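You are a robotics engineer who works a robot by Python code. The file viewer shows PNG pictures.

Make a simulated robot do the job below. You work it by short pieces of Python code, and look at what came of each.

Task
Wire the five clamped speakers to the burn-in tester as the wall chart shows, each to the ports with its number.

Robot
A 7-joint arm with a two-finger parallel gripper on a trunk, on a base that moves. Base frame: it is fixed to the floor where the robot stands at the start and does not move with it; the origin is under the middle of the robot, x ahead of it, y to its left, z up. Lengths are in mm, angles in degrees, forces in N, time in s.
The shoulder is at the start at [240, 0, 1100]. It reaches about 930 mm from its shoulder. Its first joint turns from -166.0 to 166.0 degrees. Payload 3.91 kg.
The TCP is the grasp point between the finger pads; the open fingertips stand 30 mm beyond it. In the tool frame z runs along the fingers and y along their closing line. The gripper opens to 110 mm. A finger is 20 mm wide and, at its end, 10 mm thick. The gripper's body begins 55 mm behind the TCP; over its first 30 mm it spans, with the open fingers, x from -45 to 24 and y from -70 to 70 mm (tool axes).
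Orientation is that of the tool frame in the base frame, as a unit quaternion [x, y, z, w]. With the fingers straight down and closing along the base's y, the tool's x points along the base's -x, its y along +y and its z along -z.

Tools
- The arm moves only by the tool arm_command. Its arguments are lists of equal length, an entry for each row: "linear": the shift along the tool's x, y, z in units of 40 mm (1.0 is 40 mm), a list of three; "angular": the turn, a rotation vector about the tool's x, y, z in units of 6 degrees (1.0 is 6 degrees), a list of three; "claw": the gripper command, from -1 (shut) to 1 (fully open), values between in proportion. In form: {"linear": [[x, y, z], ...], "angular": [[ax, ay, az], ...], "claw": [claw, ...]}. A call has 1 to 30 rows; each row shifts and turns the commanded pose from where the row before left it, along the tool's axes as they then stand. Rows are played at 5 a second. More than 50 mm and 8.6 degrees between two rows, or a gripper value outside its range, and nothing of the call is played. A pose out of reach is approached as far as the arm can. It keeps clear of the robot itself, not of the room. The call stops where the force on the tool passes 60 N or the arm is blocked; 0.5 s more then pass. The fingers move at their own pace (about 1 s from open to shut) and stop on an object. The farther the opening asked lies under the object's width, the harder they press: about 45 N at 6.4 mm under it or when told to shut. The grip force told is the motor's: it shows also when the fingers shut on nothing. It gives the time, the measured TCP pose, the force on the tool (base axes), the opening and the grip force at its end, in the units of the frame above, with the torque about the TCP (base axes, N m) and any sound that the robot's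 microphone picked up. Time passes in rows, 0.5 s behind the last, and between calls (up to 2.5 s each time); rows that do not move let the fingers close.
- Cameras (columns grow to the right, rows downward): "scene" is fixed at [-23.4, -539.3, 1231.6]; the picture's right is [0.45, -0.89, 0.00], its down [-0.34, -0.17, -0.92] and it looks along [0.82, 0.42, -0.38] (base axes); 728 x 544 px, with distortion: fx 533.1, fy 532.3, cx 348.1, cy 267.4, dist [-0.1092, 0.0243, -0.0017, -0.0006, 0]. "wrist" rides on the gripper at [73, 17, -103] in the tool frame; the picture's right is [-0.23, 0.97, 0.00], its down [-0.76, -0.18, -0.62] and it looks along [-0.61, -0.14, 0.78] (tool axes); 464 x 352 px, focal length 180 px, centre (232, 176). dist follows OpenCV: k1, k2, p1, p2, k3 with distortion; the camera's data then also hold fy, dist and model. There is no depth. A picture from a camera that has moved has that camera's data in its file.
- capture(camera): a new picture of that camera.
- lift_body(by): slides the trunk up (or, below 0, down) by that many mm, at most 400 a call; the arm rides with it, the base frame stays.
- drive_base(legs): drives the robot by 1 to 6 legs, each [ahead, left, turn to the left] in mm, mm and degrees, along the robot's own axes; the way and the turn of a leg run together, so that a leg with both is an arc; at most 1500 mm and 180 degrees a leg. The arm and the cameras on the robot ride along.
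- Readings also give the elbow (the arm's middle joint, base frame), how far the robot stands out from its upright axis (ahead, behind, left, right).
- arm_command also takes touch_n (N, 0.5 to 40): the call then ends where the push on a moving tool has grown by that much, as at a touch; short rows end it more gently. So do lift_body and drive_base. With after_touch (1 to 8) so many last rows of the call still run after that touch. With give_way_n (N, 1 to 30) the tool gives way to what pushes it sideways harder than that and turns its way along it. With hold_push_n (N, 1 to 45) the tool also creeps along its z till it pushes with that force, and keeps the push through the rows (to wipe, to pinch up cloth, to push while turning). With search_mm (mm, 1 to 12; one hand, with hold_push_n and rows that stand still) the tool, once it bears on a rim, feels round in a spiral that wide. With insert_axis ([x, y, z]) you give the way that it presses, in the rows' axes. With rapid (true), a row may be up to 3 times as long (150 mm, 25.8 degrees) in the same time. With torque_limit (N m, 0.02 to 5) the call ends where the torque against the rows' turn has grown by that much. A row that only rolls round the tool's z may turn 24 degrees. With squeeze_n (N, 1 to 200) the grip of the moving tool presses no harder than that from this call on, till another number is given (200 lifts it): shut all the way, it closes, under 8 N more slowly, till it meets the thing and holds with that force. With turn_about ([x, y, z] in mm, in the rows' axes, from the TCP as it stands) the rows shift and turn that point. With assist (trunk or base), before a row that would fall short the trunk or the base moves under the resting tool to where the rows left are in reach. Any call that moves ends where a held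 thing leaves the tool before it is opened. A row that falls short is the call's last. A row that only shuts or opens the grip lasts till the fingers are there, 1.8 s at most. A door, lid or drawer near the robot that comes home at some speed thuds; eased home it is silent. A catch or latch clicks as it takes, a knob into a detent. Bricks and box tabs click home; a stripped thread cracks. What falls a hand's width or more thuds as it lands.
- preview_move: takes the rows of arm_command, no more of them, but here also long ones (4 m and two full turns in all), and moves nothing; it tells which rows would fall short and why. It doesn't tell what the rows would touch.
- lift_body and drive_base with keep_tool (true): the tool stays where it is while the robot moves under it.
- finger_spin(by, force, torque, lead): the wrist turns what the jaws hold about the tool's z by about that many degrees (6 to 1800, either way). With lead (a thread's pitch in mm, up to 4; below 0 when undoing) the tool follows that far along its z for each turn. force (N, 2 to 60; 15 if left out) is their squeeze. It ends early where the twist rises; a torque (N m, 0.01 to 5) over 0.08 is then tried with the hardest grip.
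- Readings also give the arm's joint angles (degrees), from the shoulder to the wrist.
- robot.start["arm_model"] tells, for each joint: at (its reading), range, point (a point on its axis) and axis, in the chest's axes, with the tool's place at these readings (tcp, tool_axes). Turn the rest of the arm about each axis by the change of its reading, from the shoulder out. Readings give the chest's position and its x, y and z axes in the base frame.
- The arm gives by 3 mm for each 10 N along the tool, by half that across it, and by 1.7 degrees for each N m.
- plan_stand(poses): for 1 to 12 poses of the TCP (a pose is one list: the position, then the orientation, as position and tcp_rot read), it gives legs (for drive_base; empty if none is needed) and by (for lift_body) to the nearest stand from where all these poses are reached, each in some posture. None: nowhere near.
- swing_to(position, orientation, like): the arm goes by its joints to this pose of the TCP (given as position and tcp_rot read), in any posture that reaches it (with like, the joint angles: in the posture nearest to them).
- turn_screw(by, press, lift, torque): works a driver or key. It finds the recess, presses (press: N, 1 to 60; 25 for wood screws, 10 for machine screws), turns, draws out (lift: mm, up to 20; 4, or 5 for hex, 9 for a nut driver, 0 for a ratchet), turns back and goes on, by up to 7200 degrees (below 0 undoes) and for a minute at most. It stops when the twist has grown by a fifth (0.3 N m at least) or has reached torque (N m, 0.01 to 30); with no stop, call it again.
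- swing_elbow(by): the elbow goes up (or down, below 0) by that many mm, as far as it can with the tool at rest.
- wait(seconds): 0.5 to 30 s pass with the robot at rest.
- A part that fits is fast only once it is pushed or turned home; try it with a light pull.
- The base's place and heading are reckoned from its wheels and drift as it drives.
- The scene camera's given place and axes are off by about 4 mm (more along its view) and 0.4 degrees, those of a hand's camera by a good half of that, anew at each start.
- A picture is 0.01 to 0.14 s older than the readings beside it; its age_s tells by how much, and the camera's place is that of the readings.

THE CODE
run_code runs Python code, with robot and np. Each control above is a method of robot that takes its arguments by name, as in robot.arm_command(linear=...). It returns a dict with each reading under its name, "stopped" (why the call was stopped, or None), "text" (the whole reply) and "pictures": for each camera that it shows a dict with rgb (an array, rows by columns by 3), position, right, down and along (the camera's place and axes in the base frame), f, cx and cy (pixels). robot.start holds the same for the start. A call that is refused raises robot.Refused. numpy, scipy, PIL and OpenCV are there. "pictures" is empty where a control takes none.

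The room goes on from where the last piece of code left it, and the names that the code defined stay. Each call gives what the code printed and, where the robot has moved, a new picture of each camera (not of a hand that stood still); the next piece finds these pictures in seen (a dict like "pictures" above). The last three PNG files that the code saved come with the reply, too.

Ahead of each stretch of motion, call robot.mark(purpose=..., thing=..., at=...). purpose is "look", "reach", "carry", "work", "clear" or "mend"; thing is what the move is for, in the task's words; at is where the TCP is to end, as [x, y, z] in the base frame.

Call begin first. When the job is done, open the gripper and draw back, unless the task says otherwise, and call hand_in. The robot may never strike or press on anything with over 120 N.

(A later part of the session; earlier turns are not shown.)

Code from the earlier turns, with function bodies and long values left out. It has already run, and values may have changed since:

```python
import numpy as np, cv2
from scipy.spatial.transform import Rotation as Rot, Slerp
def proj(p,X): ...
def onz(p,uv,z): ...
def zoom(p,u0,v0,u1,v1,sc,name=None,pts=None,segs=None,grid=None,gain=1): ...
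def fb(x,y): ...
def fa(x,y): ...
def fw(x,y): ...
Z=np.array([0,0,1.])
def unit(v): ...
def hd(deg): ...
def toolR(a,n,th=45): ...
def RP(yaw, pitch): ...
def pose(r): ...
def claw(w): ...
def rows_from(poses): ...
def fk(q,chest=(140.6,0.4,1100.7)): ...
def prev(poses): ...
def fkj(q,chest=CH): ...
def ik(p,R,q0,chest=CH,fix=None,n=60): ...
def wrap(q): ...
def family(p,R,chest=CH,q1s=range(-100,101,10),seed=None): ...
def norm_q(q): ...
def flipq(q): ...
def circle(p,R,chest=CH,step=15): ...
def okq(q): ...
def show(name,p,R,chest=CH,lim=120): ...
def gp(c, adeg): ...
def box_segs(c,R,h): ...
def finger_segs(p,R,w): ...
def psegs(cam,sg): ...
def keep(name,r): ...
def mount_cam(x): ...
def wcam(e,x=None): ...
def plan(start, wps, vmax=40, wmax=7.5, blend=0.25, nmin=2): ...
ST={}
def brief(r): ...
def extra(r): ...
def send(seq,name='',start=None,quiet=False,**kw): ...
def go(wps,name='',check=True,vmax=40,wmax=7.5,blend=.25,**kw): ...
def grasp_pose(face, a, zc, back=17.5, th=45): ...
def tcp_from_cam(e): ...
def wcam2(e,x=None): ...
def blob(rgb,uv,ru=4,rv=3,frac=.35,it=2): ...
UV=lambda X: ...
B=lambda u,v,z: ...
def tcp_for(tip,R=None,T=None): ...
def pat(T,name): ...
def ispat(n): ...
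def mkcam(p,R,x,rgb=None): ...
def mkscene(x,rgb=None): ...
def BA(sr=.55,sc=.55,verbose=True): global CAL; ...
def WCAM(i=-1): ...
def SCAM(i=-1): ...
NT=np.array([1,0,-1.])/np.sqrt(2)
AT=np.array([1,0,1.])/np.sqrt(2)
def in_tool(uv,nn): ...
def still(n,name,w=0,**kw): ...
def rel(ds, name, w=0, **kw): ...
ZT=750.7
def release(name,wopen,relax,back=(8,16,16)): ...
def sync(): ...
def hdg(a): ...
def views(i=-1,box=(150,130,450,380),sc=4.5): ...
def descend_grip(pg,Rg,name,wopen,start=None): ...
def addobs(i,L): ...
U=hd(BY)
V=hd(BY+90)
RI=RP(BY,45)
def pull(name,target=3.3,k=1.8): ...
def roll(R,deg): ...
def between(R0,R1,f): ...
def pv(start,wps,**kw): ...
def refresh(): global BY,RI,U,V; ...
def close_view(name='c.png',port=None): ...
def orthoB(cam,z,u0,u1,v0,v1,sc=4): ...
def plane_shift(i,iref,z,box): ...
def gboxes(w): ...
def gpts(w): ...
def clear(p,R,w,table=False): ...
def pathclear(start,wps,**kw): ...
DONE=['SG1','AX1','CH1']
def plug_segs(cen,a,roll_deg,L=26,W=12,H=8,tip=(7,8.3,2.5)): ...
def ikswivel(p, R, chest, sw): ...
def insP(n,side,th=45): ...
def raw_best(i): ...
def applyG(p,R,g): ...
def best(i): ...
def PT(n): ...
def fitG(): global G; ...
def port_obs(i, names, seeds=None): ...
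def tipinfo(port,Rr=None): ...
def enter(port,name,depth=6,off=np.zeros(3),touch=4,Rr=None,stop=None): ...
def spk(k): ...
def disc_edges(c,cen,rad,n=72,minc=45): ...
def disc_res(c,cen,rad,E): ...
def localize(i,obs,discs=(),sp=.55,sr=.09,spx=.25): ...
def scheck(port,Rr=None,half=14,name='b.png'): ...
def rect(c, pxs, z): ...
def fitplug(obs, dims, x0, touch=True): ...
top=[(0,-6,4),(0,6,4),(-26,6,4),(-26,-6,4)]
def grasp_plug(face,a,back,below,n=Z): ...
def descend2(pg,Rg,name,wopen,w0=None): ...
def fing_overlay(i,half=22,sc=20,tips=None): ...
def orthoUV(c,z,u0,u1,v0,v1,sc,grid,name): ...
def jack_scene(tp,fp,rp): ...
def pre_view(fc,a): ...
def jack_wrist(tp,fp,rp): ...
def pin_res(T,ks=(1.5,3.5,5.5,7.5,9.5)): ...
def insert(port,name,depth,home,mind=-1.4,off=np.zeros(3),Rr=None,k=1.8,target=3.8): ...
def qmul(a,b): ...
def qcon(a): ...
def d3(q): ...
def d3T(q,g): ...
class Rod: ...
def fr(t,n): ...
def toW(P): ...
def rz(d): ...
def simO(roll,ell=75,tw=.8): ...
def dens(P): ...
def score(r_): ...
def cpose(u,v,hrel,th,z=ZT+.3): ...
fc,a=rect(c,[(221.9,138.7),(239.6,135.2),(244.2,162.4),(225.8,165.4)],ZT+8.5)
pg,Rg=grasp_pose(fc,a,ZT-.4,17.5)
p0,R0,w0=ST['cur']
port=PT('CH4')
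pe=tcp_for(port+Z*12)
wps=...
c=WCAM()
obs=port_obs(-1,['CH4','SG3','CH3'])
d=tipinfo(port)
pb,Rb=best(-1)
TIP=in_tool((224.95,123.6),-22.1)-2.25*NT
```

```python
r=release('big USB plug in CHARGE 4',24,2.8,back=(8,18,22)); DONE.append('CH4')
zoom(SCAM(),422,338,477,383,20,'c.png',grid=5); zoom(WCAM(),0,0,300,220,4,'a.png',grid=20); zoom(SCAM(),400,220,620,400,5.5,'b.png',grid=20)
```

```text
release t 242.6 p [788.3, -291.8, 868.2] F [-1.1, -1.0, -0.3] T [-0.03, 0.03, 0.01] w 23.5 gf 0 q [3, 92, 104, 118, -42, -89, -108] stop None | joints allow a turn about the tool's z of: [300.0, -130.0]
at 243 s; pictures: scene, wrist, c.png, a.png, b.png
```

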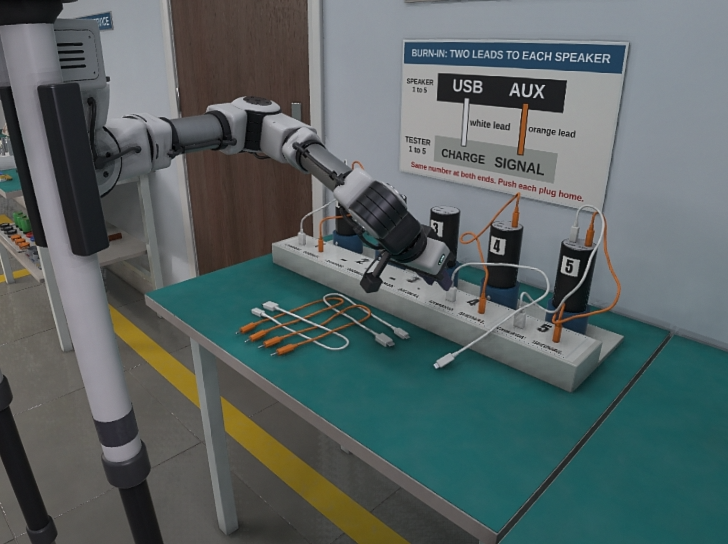

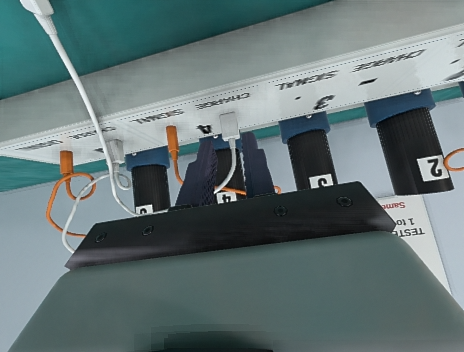

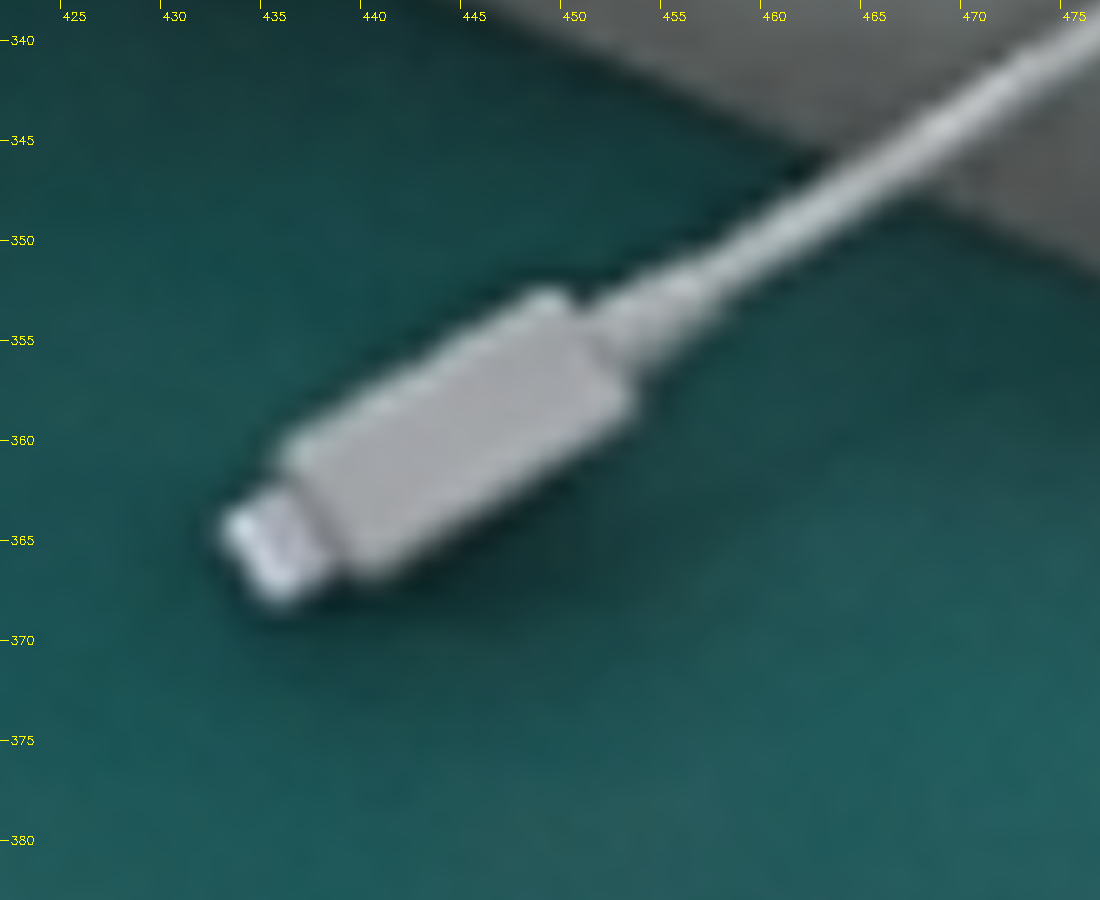

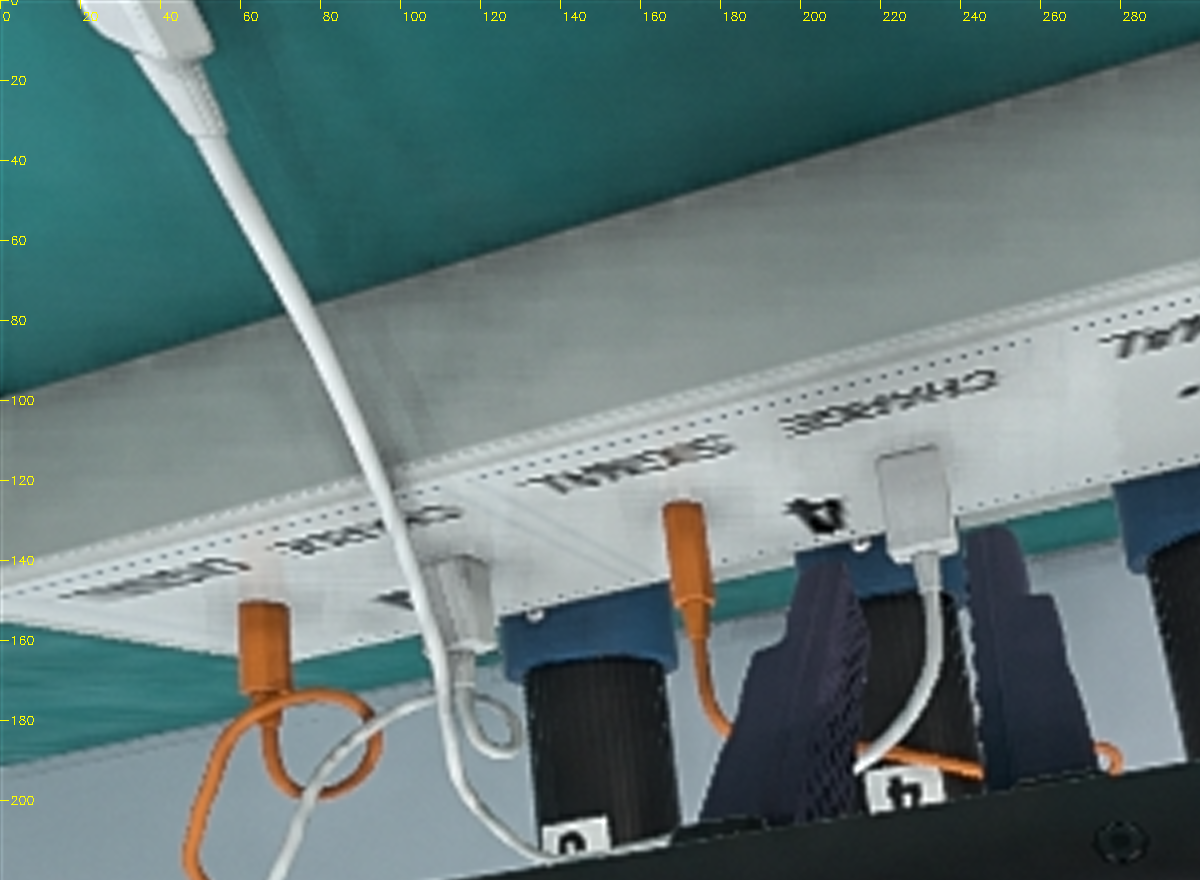

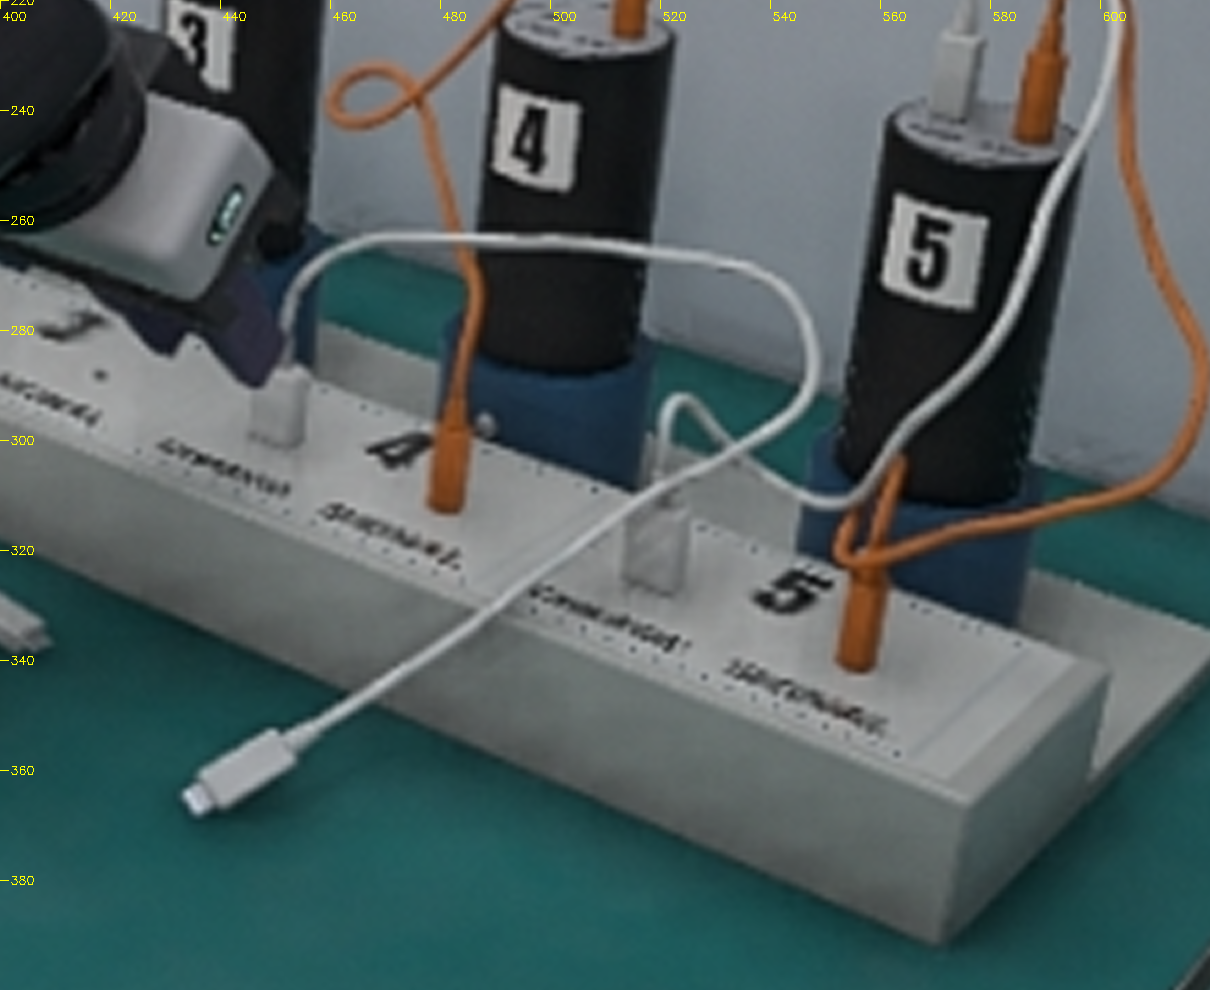

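```python
s=SCAM(); c=WCAM()
ob=[(s,P,q) for P,q in zip(top,[(436.2,360.8),(440.5,366.7),(453.5,358.2),(449.5,352.6)])]+[(s,(6.6,-4.15,1.25),(433.2,364.2)),(s,(6.6,4.15,1.25),(435.9,368.0)),(s,(-36.5,0,0),(457.6,352.1)),(c,(-36.5,0,0),(52.3,33.3)),(c,(-26,-6,4),(52.5,12))]
x0=np.r_[onz(s,(438.5,364),ZT+7),150,20,-25]
pp,Rp=fitplug(ob,(26,12,8),x0); print(UV(pp))
def plugsegs(cam,p,R,dims=(26,12,8),met=(6.6,8.3,2.5)):
    out=[]
    for (x0_,x1_,W,H) in((-dims[0],0,dims[1],dims[2]),(0,met[0],met[1],met[2])):
        C={(i,j,k):p+R@np.array([(x0_,x1_)[i],(j-.5)*W,(k-.5)*H]) for i in(0,1) for j in(0,1) for k in(0,1)}
        out+=[(proj(cam,C[a]),proj(cam,C[b])) for a in C for b in C if a<b and sum(abs(np.subtract(a,b)))==1]
    return out+[(proj(cam,p-R[:,0]*26),proj(cam,p-R[:,0]*70))]
zoom(s,422,338,477,383,16,'b.png',grid=5,segs=plugsegs(s,pp,Rp)); zoom(c,0,0,90,80,10,'a.png',grid=10,segs=plugsegs(c,pp,Rp))
```

```text
plug face [ 694.57 -341.21  754.84] hdg 132.1 pitch(tip down) 28.4 roll -9.9 sd [1.1  1.8  0.6  2.59 2.15 6.05] cost 17.2
   res [-0.1  0.1 -0.9 -1.1 -0.3 -1.3  0.1 -0.3  0.6  0.6  0.2  0.  -0.1  0.5  0.2 -0.8 -0.3  2.6  0.4  0.7 -0.2]
[ 767.3  -100.55  754.84]
at 243 s; pictures: b.png, a.png
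```

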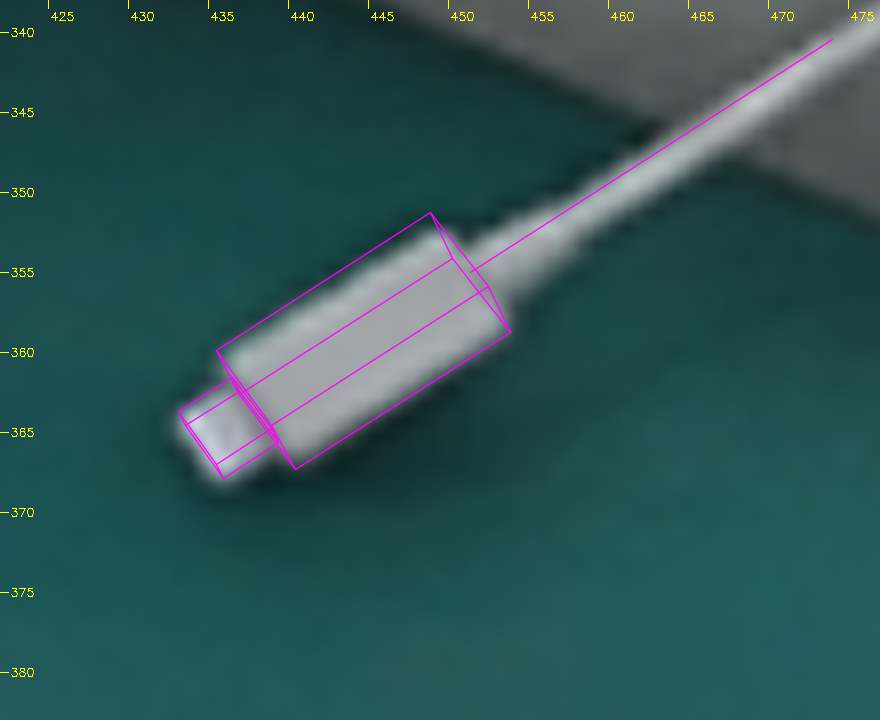

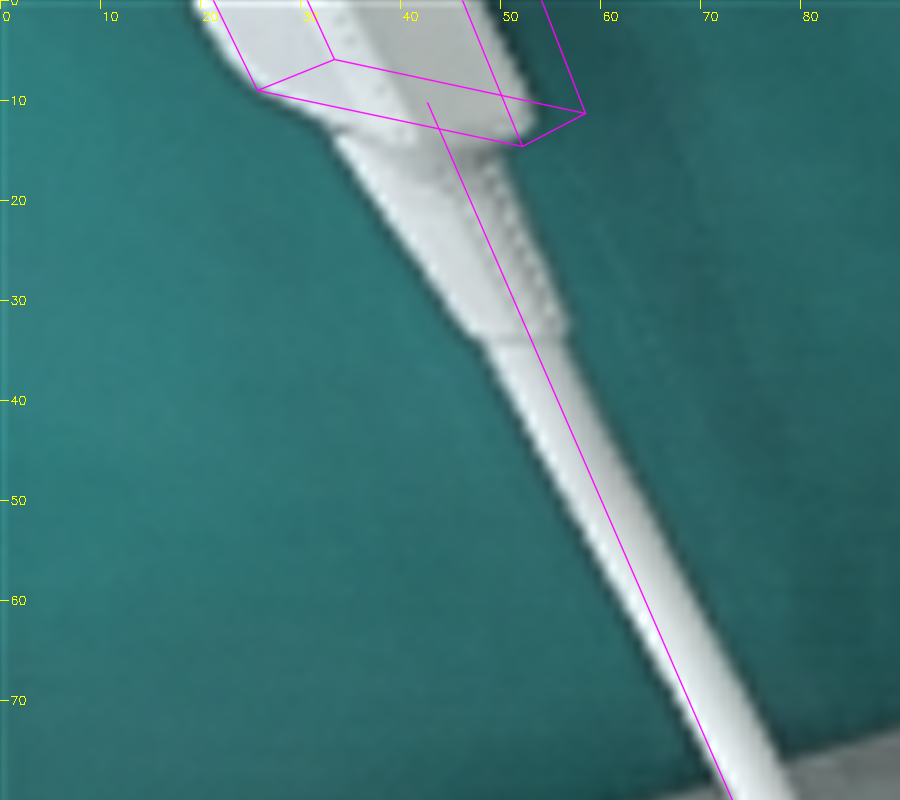

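```python
ob=[(s,P,q) for P,q in zip(top,[(436.0,360.7),(440.5,366.9),(453.7,358.3),(449.5,352.4)])]+[(s,(6.6,-4.15,1.25),(433.2,364.2)),(s,(6.6,4.15,1.25),(435.9,368.0)),(s,(-37,0,0),(457.6,352.1)),(c,(-37,0,0),(52.3,33.3)),(c,(-26,-6,4),(42,15)),(c,(-26,-6,-4),(54.3,12.7)),(c,(-26,6,4),(24,8.5))]
pp,Rp=fitplug(ob,(26,12,8),np.r_[pp,135,28,-40],touch=False); print(UV(pp))
print('lowest',min((pp+Rp@np.array([6.6,a*4.15,b*1.25]))[2] for a in(-1,1) for b in(-1,1))-ZT,min((pp+Rp@np.array([0,a*6,b*4]))[2] for a in(-1,1) for b in(-1,1))-ZT)
zoom(s,422,338,477,383,16,'b.png',grid=5,segs=plugsegs(s,pp,Rp)); zoom(c,0,0,90,80,10,'a.png',grid=10,segs=plugsegs(c,pp,Rp))
def lowest(p,R,w): P,lab=gpts(w); Wp=P@R.T+p; m=np.isin(lab,['tipL','tipR']); return round(float(Wp[m,2].min()-ZT),1)
for dr in (0,10,20,30,40):
    n=Rp@Rot.from_rotvec([np.radians(dr),0,0]).apply([0,0,1]); pg,Rg=grasp_plug(pp,Rp[:,0],17.7,5.3,n)
    print(dr,UV(pg),UV(Rg[:,2]),'tips',lowest(pg,Rg,20),lowest(pg,Rg,12),clear(pg,Rg,20))
```

```text
plug face [ 691.93 -343.41  756.28] hdg 136.6 pitch(tip down) 24.4 roll -36.3 sd [0.56 0.97 1.03 1.03 1.19 1.58] cost 4.6
   res [ 0.2 -0.1 -0.1 -0.2  0.1 -0.1  0.  -0.2  0.1 -0.1  0.3  0.4 -0.5  0.2 -0.2  0.1 -0.2  0.3  0.8 -0.4 -0.  -0.1 -0.4  0.2]
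[ 765.5  -103.48  756.28]
lowest -0.29491818365863764 -0.5881734769103559
0 [ 779.21 -124.78  786.29] [-0.2   0.55 -0.81] tips -1.8 0.4 (16.8, 'tester', np.str_('lug'))
10 [ 779.86 -121.31  788.19] [-0.22  0.44 -0.87] tips 0.5 2.1 (21.2, 'tester', np.str_('lug'))
20 [ 780.88 -117.67  789.52] [-0.25  0.33 -0.91] tips 3.1 4.2 (25.5, 'tester', np.str_('lug'))
30 [ 782.23 -113.97  790.23] [-0.29  0.22 -0.93] tips 6.1 6.5 (27.3, 'tester', np.str_('lug'))
40 [ 783.87 -110.31  790.32] [-0.34  0.11 -0.93] tips 6.9 7.1 (24.7, 'tester', np.str_('lug'))
at 243 s; pictures: b.png, a.png
```

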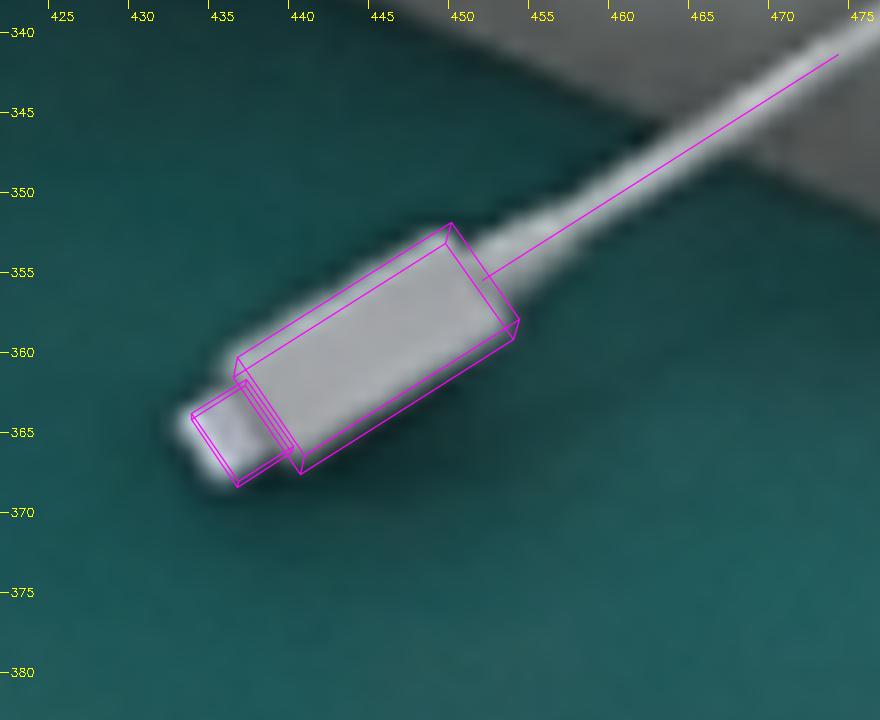

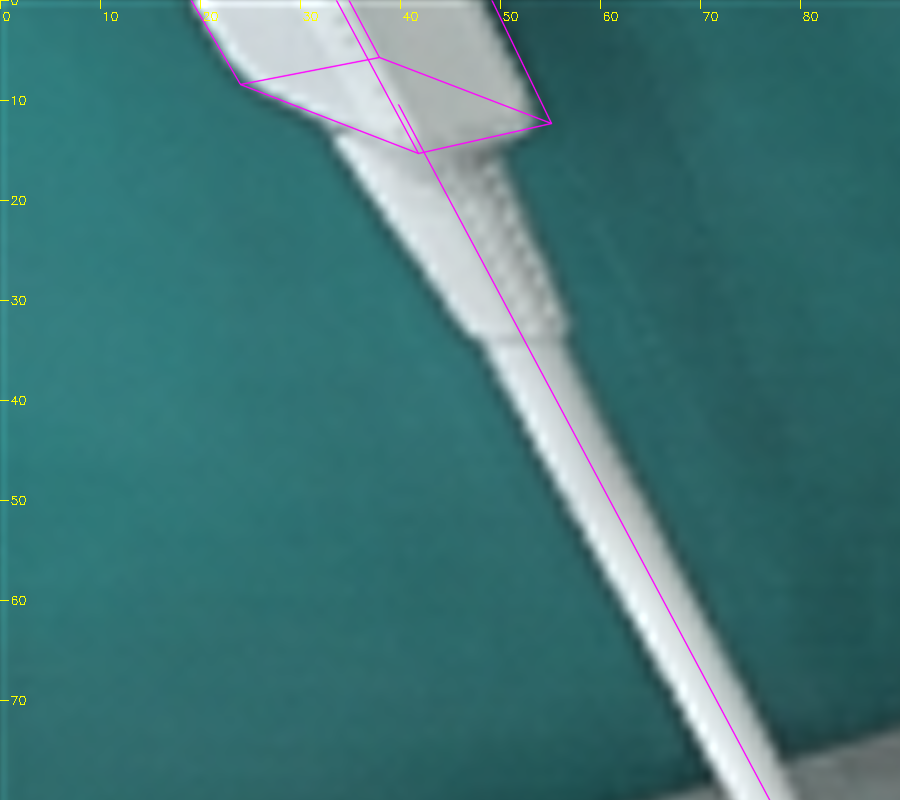

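```python
n=Rp@Rot.from_rotvec([np.radians(12),0,0]).apply([0,0,1]); pg,Rg=grasp_plug(pp,Rp[:,0],17.7,5.3,n)
sync(); p0,R0,w0=ST['cur']
wps=[(p0-U*42+Z*22-V*10,between(R0,Rg,.25),22),(pg+n*55+Z*10,between(R0,Rg,.9),22),(pg+n*20,Rg,22)]
print(UV(n),pathclear(ST['cur'],wps))
robot.mark(purpose='reach',thing='white lead for speaker 4, small USB plug',at=pg.round(1).tolist())
r=go(wps,'to W4c')
c=WCAM(); s=SCAM(); zoom(c,195,115,265,185,13,'a.png',grid=5,segs=plugsegs(c,pp,Rp)); zoom(c,195,115,265,185,13,'c.png',grid=5); zoom(s,422,338,477,383,16,'b.png',grid=5)
```

```text
[-0.51 -0.22  0.83] (12, 0, (36.5, 'CH4', np.str_('tipL')))
to W4c 12 rows t 245.3 p [690.4, -359.9, 803.7] F [0.6, 0.6, 0.1] T [0.02, 0.0, 0.02] w 21.6 gf 0 q [34, 84, 100, 64, -97, -106, -70] stop None | joints allow a turn about the tool's z of: [240.0, -100.0]
    err [ 1.31  5.19 -1.41] [ 0.16 -0.17  0.25]
at 245 s; pictures: scene, wrist, a.png, c.png, b.png
```

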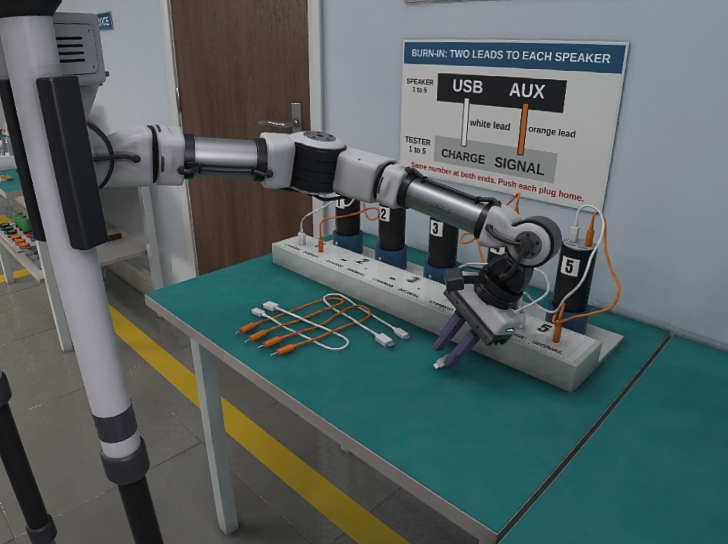

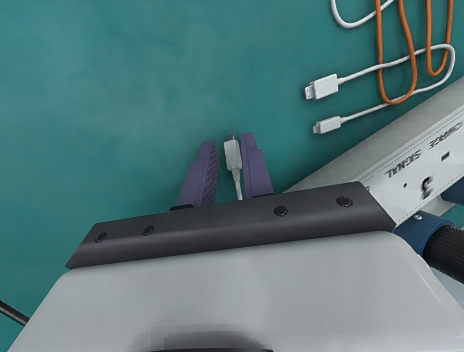

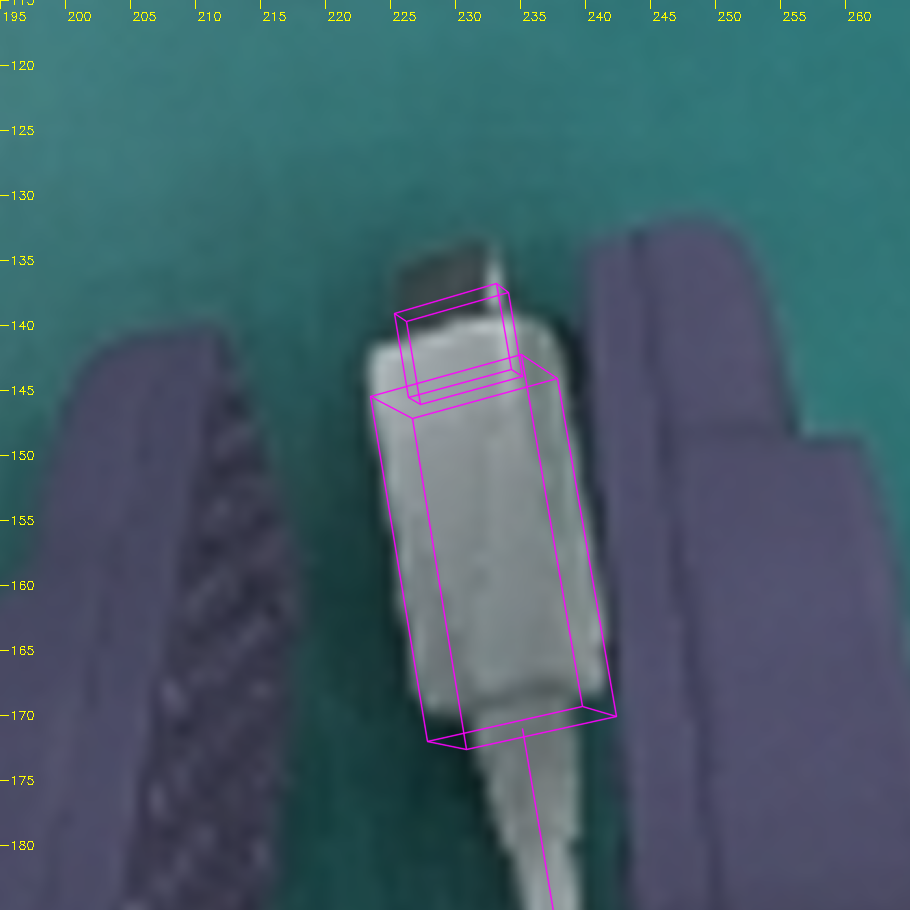

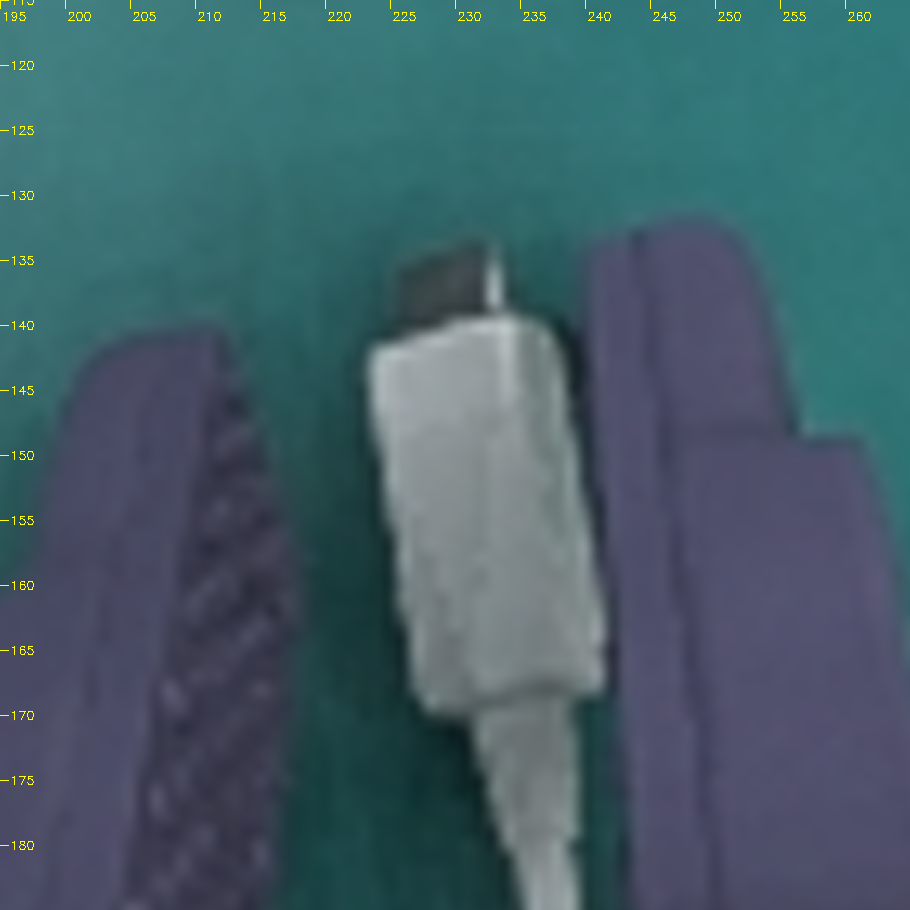

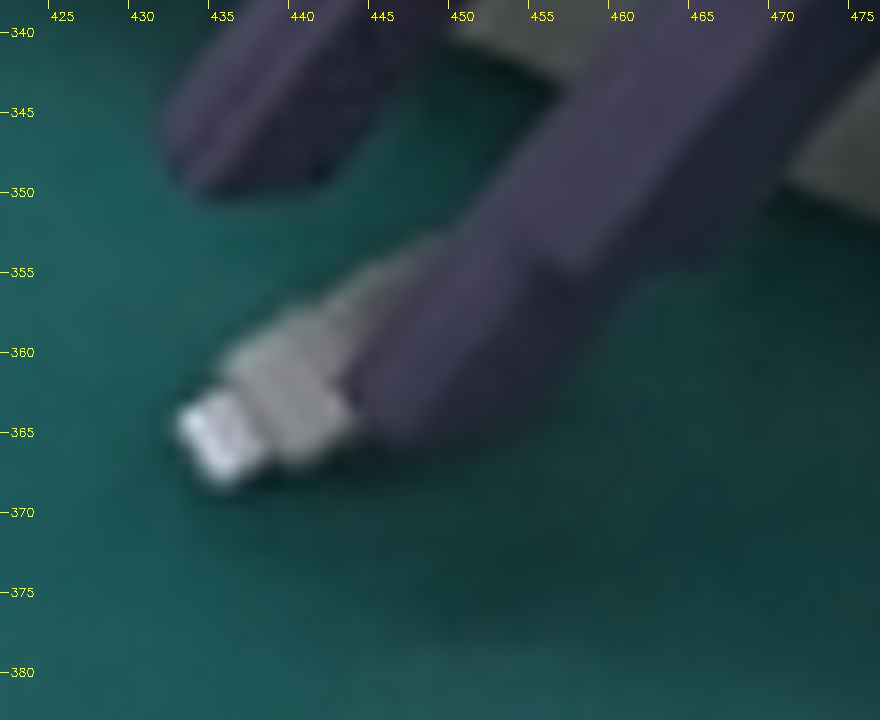

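```python
ob2=[o for o in ob if o[0] is not None and o[0]['rgb'].shape[1]>500]+[(c,(0,6,4),(223.2,141.9)),(c,(0,-6,4),(234.5,138.9)),(c,(0,-6,-4),(238,140.3)),(c,(-26,6,4),(226.9,169.4)),(c,(-26,-6,4),(238.6,166.9)),(c,(-26,-6,-4),(241.8,167.7)),(c,(6.6,4.15,1.25),(225.3,135.8)),(c,(6.6,-4.15,1.25),(232.9,133.3))]
pp,Rp=fitplug(ob2,(26,12,8),np.r_[pp,136,24,-36],touch=False); print(UV(pp))
print('lowest',min((pp+Rp@np.array([6.6,a*4.15,b*1.25]))[2] for a in(-1,1) for b in(-1,1))-ZT,min((pp+Rp@np.array([0,a*6,b*4]))[2] for a in(-1,1) for b in(-1,1))-ZT)
pb,Rb=best(-1); n=Rb@NT; pg,Rg=grasp_plug(pp,Rp[:,0],17.9,5.2,n); print(Rg.T@(pg-pb),np.degrees(Rot.from_matrix(Rg@Rb.T).as_rotvec()),lowest(pg,Rg,20),np.degrees(np.arccos((Rg@NT)@Rp[:,2])))
def descend3(pg,Rg,name,wopen,w0=None):
    pb,Rb=best(-1); st=(pb,Rb,w0 or wopen); cn=np.array([-10,0,30.]); c0=pb+Rb@cn; c1=pg+Rg@cn; n=Rg@NT; h=(c0-c1)@n; seq=[]
    for k,m in((.78,.55),(.5,.15),(.24,0),(.07,0),(0,0)):
        R=between(Rb,Rg,1-m); seq.append((c1+n*h*k+(c0-c1-n*h)*m-R@cn,R,wopen))
    return send(seq+[(pg,Rg,0)]*2,name,start=st)
assert lowest(pg,Rg,19)>-.8 and abs((Rg.T@(pg-pb))[1])<5
r=descend3(pg,Rg,'grip W4c',19,22)
close_view('a.png'); zoom(SCAM(),422,338,477,383,16,'b.png',grid=5)
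pb,Rb=best(-1); Tt=Rb.T@(pp+Rp[:,0]*6.6-pb); print(Tt,Tt@NT,Tt@AT)
```

```text
plug face [ 688.99 -341.7   758.66] hdg 135.1 pitch(tip down) 24.2 roll -41.6 sd [0.48 0.26 1.44 0.88 1.45 2.44] cost 4.7
   res [ 0.1 -0.3 -0.3 -0.1  0.1  0.2  0.2 -0.2 -0.1 -0.4  0.   0.2 -0.4  0.2 -0.1  0.4 -0.  -0.  -0.   0.6 -0.1 -0.2  0.  -0.2  0.2 -0.2 -0.1 -0.   0.   0.1  0.4
  0.5]
[ 762.17 -102.8   758.66]
lowest 1.8896794070628857 1.5943235731967889
[-11.74  -0.12  10.65] [ 0.5  -0.22 -1.15] 3.2 16.460136927705765
grip W4c 7 rows t 247.4 p [699.9, -361.6, 790.6] F [0.7, 0.6, -0.3] T [0.03, -0.02, -0.01] w 12.8 gf 45 q [34, 83, 100, 62, -95, -105, -67] stop None | mean force: [0.11, 0.19, 0.74] | joints allow a turn about the tool's z of: [230.0, -100.0]
    err [ 3.16  1.63 -0.25] [-0.37 -0.17  0.18]
[11.94  1.4  44.39] -22.94744792716995 39.832302537638434
at 247 s; pictures: scene, wrist, a.png, b.png
```

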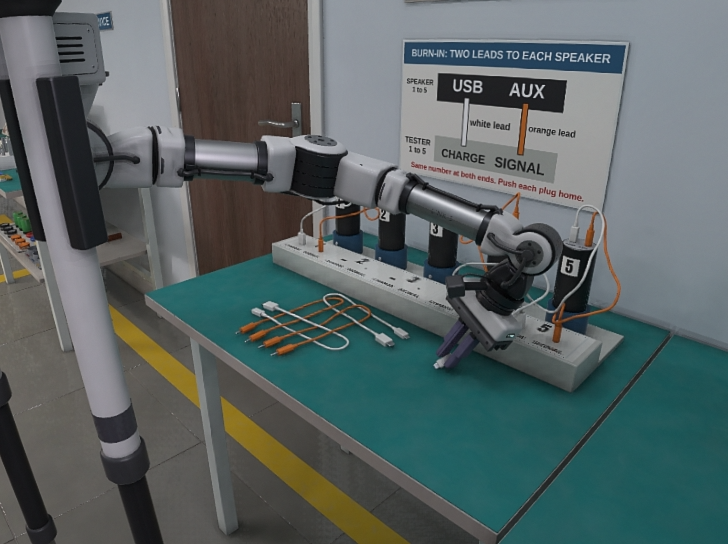

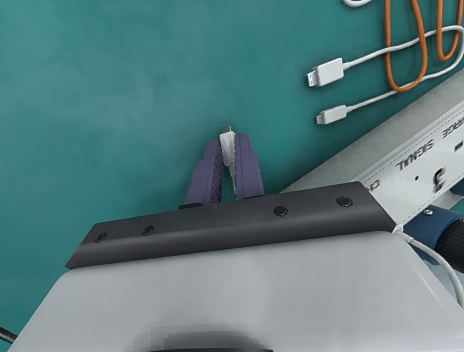

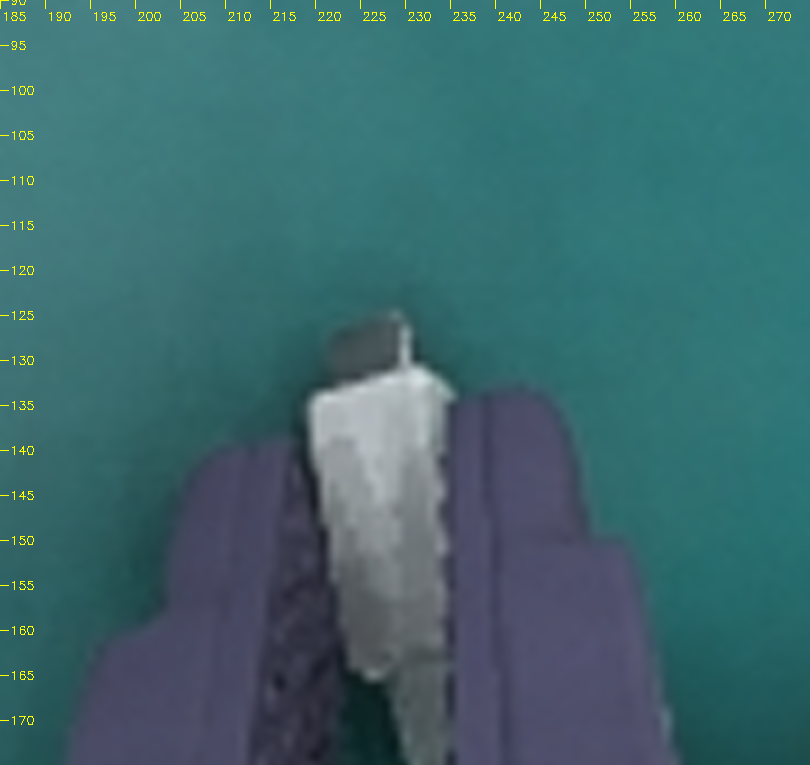

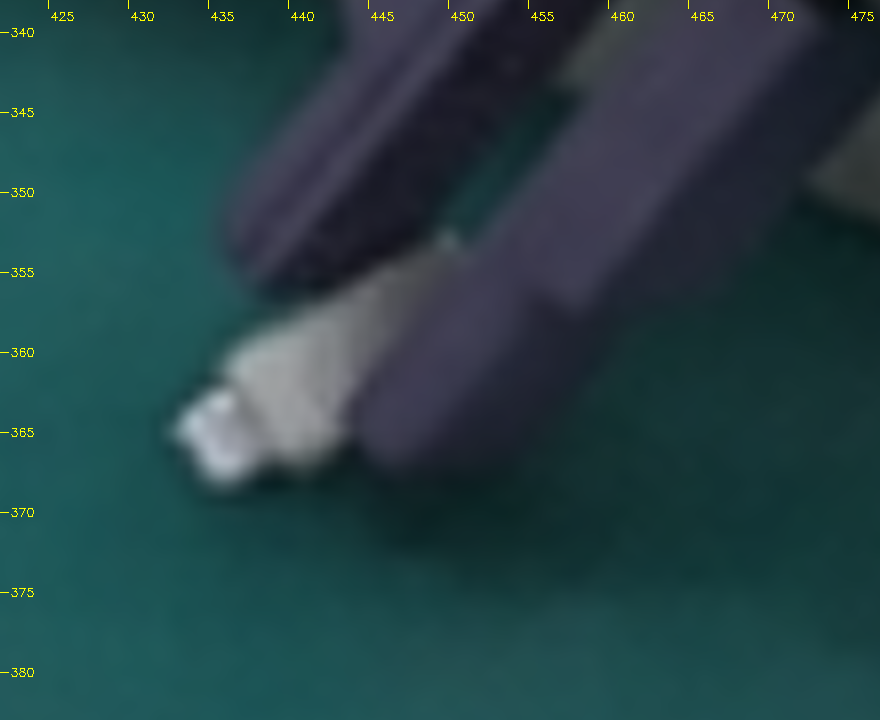

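```python
c=WCAM(); s=SCAM(); pb,Rb=best(-1)
ob3=[(s,(0,-6,4),(436.0,360.6)),(s,(0,6,4),(440.7,367.1)),(s,(-26,-6,4),(449.8,352.5)),(s,(6.6,-4.15,1.25),(433.2,364.4)),(s,(6.6,4.15,1.25),(435.9,368.0))]
ob3+=[(c,(0,6,4),(219.1,133.8)),(c,(0,-6,4),(231.5,130.5)),(c,(0,-6,-4),(235.3,132.4)),(c,(-26,6,4),(223.3,164.5)),(c,(6.6,4.15,1.25),(221.2,127.4)),(c,(6.6,-4.15,1.25),(229.6,124.5))]
p3,R3=fitplug(ob3,(26,12,8),np.r_[pp,135,24,-40],touch=False)
F0=np.array([AT,np.cross(NT,AT),NT]).T
for P_,R_ in((pp,Rp),(p3,R3)):
    Rtp=Rb.T@R_; print('in hand: roll,pitch,yaw',np.degrees(Rot.from_matrix(F0.T@Rtp).as_rotvec()),'tip',Rb.T@(P_+R_[:,0]*6.6-pb))
zoom(c,205,115,250,175,15,'a.png',grid=5,segs=plugsegs(c,p3,R3)); zoom(c,205,115,250,175,15,'b.png',grid=5)
for ph in(-10,-13,-16,-19): print(ph,12*np.cos(np.radians(ph))-8*np.sin(np.radians(ph))-.4,(12-2)*np.cos(np.radians(ph))-(8-2)*np.sin(np.radians(ph))+2-.4)
```

```text
plug face [ 688.53 -342.07  758.09] hdg 135.0 pitch(tip down) 23.1 roll -41.2 sd [0.4  0.31 1.47 1.05 1.88 2.96] cost 4.1
   res [ 0.2 -0.  -0.5 -0.1  0.1  0.1 -0.1 -0.5 -0.   0.3 -0.2  0.6 -0.1 -0.1  0.   0.3  0.2 -0.4 -0.  -0.1  0.  -0.1  0.3  0.2]
in hand: roll,pitch,yaw [-16.58  -0.38  -0.17] tip [11.94  1.4  44.39]
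in hand: roll,pitch,yaw [-16.22  -1.24  -0.82] tip [12.08  0.71 44.66]
-10 12.806878457481938 12.489966596123661
-13 13.092049212173743 12.693406973915542
-16 13.34023919779582 12.866441094285184
-19 13.550768142849055 13.008594682736108
at 247 s; pictures: a.png, b.png
```

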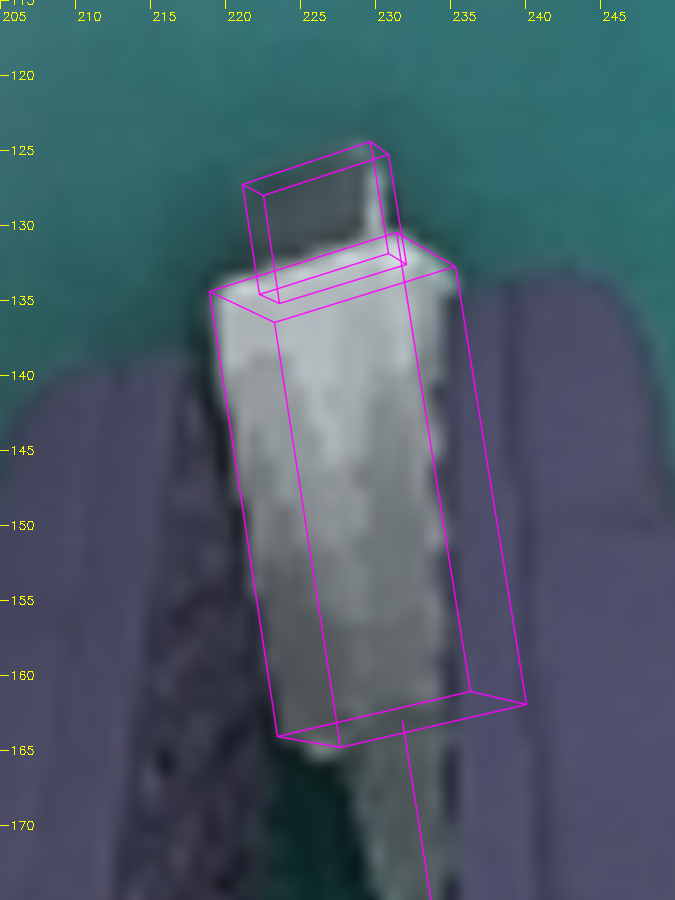

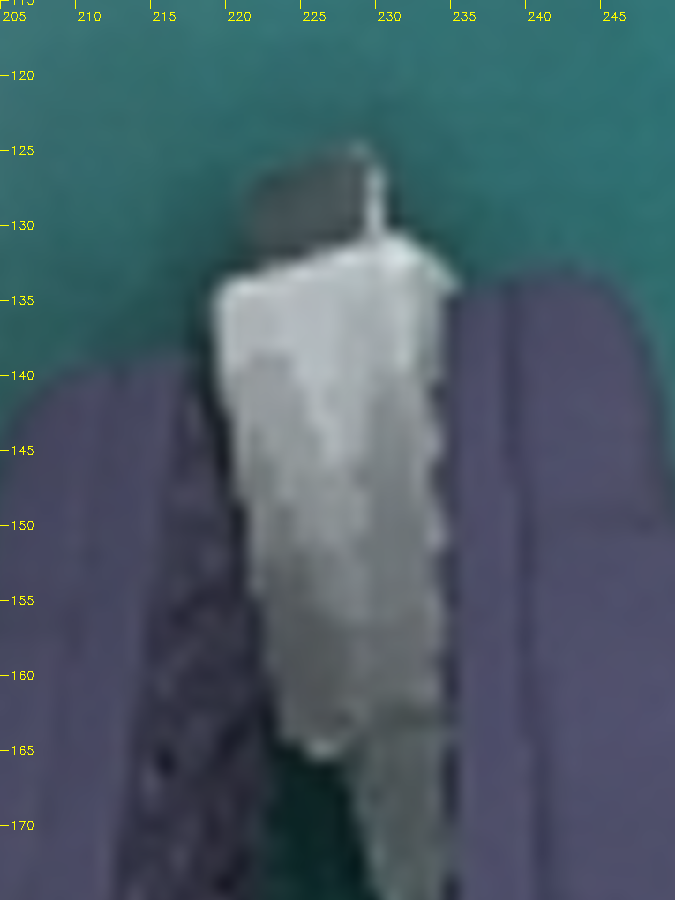

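```python
def Rins(roll,R=None): return (RI if R is None else R)@F0@(F0@Rot.from_rotvec([np.radians(roll),0,0]).as_matrix()).T
R4=Rins(-14); print(UV(R4[:,2]))
TIP=in_tool((225.9,126.4),-23.6); print(TIP,TIP@AT)
sync(); p0,R0,w0=ST['cur']; port=PT('UC4'); pe=tcp_for(port+Z*11,R4)
wps=[(p0+Z*55-U*12,between(R0,R4,.12),0),(B(820,-95,965),between(R0,R4,.65),0),(pe+Z*16-U*45,between(R0,R4,.98),0),(pe,R4,0)]
print(pathclear(ST['cur'],wps), clear(tcp_for(port-Z*6.6,R4),R4,17))
robot.mark(purpose='carry',thing='small USB plug to speaker 4',at=tcp_for(port-Z*6.6,R4).round(1).tolist())
r=go(wps,'to UC4'); tipinfo(port,R4)
c=WCAM(); pb,Rb=best(-1); zoom(c,165,80,275,170,10,'a.png',grid=5,pts=proj(c,np.array([PT('AX4'),PT('UC4'),pb+Rb@TIP])))
scheck(port,half=20)
```

```text
[ 0.69 -0.17 -0.71]
[11.78  0.52 45.15] 40.25725841870511
(14, 12, (4.3, 'AX4', np.str_('tipL'))) (1.9, 'AX4', np.str_('tipL'))
to UC4 14 rows t 250.7 p [930.8, -357.2, 971.8] F [0.8, 0.5, -0.8] T [-0.02, -0.05, 0.02] w 11.8 gf 45 q [2, 100, 97, 94, -56, -65, -74] stop None | joints allow a turn about the tool's z of: [260.0, -220.0]
    err [ 3.18  2.98 -4.25] [0.48 0.17 0.42]
   tip-port [-0.22 -1.04  7.55] rot [0.42 0.19 0.15]
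   scene tip [502.2  219.37] port [501.34 223.07] per U,V,Z [[0.27, -0.11], [-0.47, -0.12], [0.06, -0.51]]
at 251 s; pictures: scene, wrist, a.png, b.png
```

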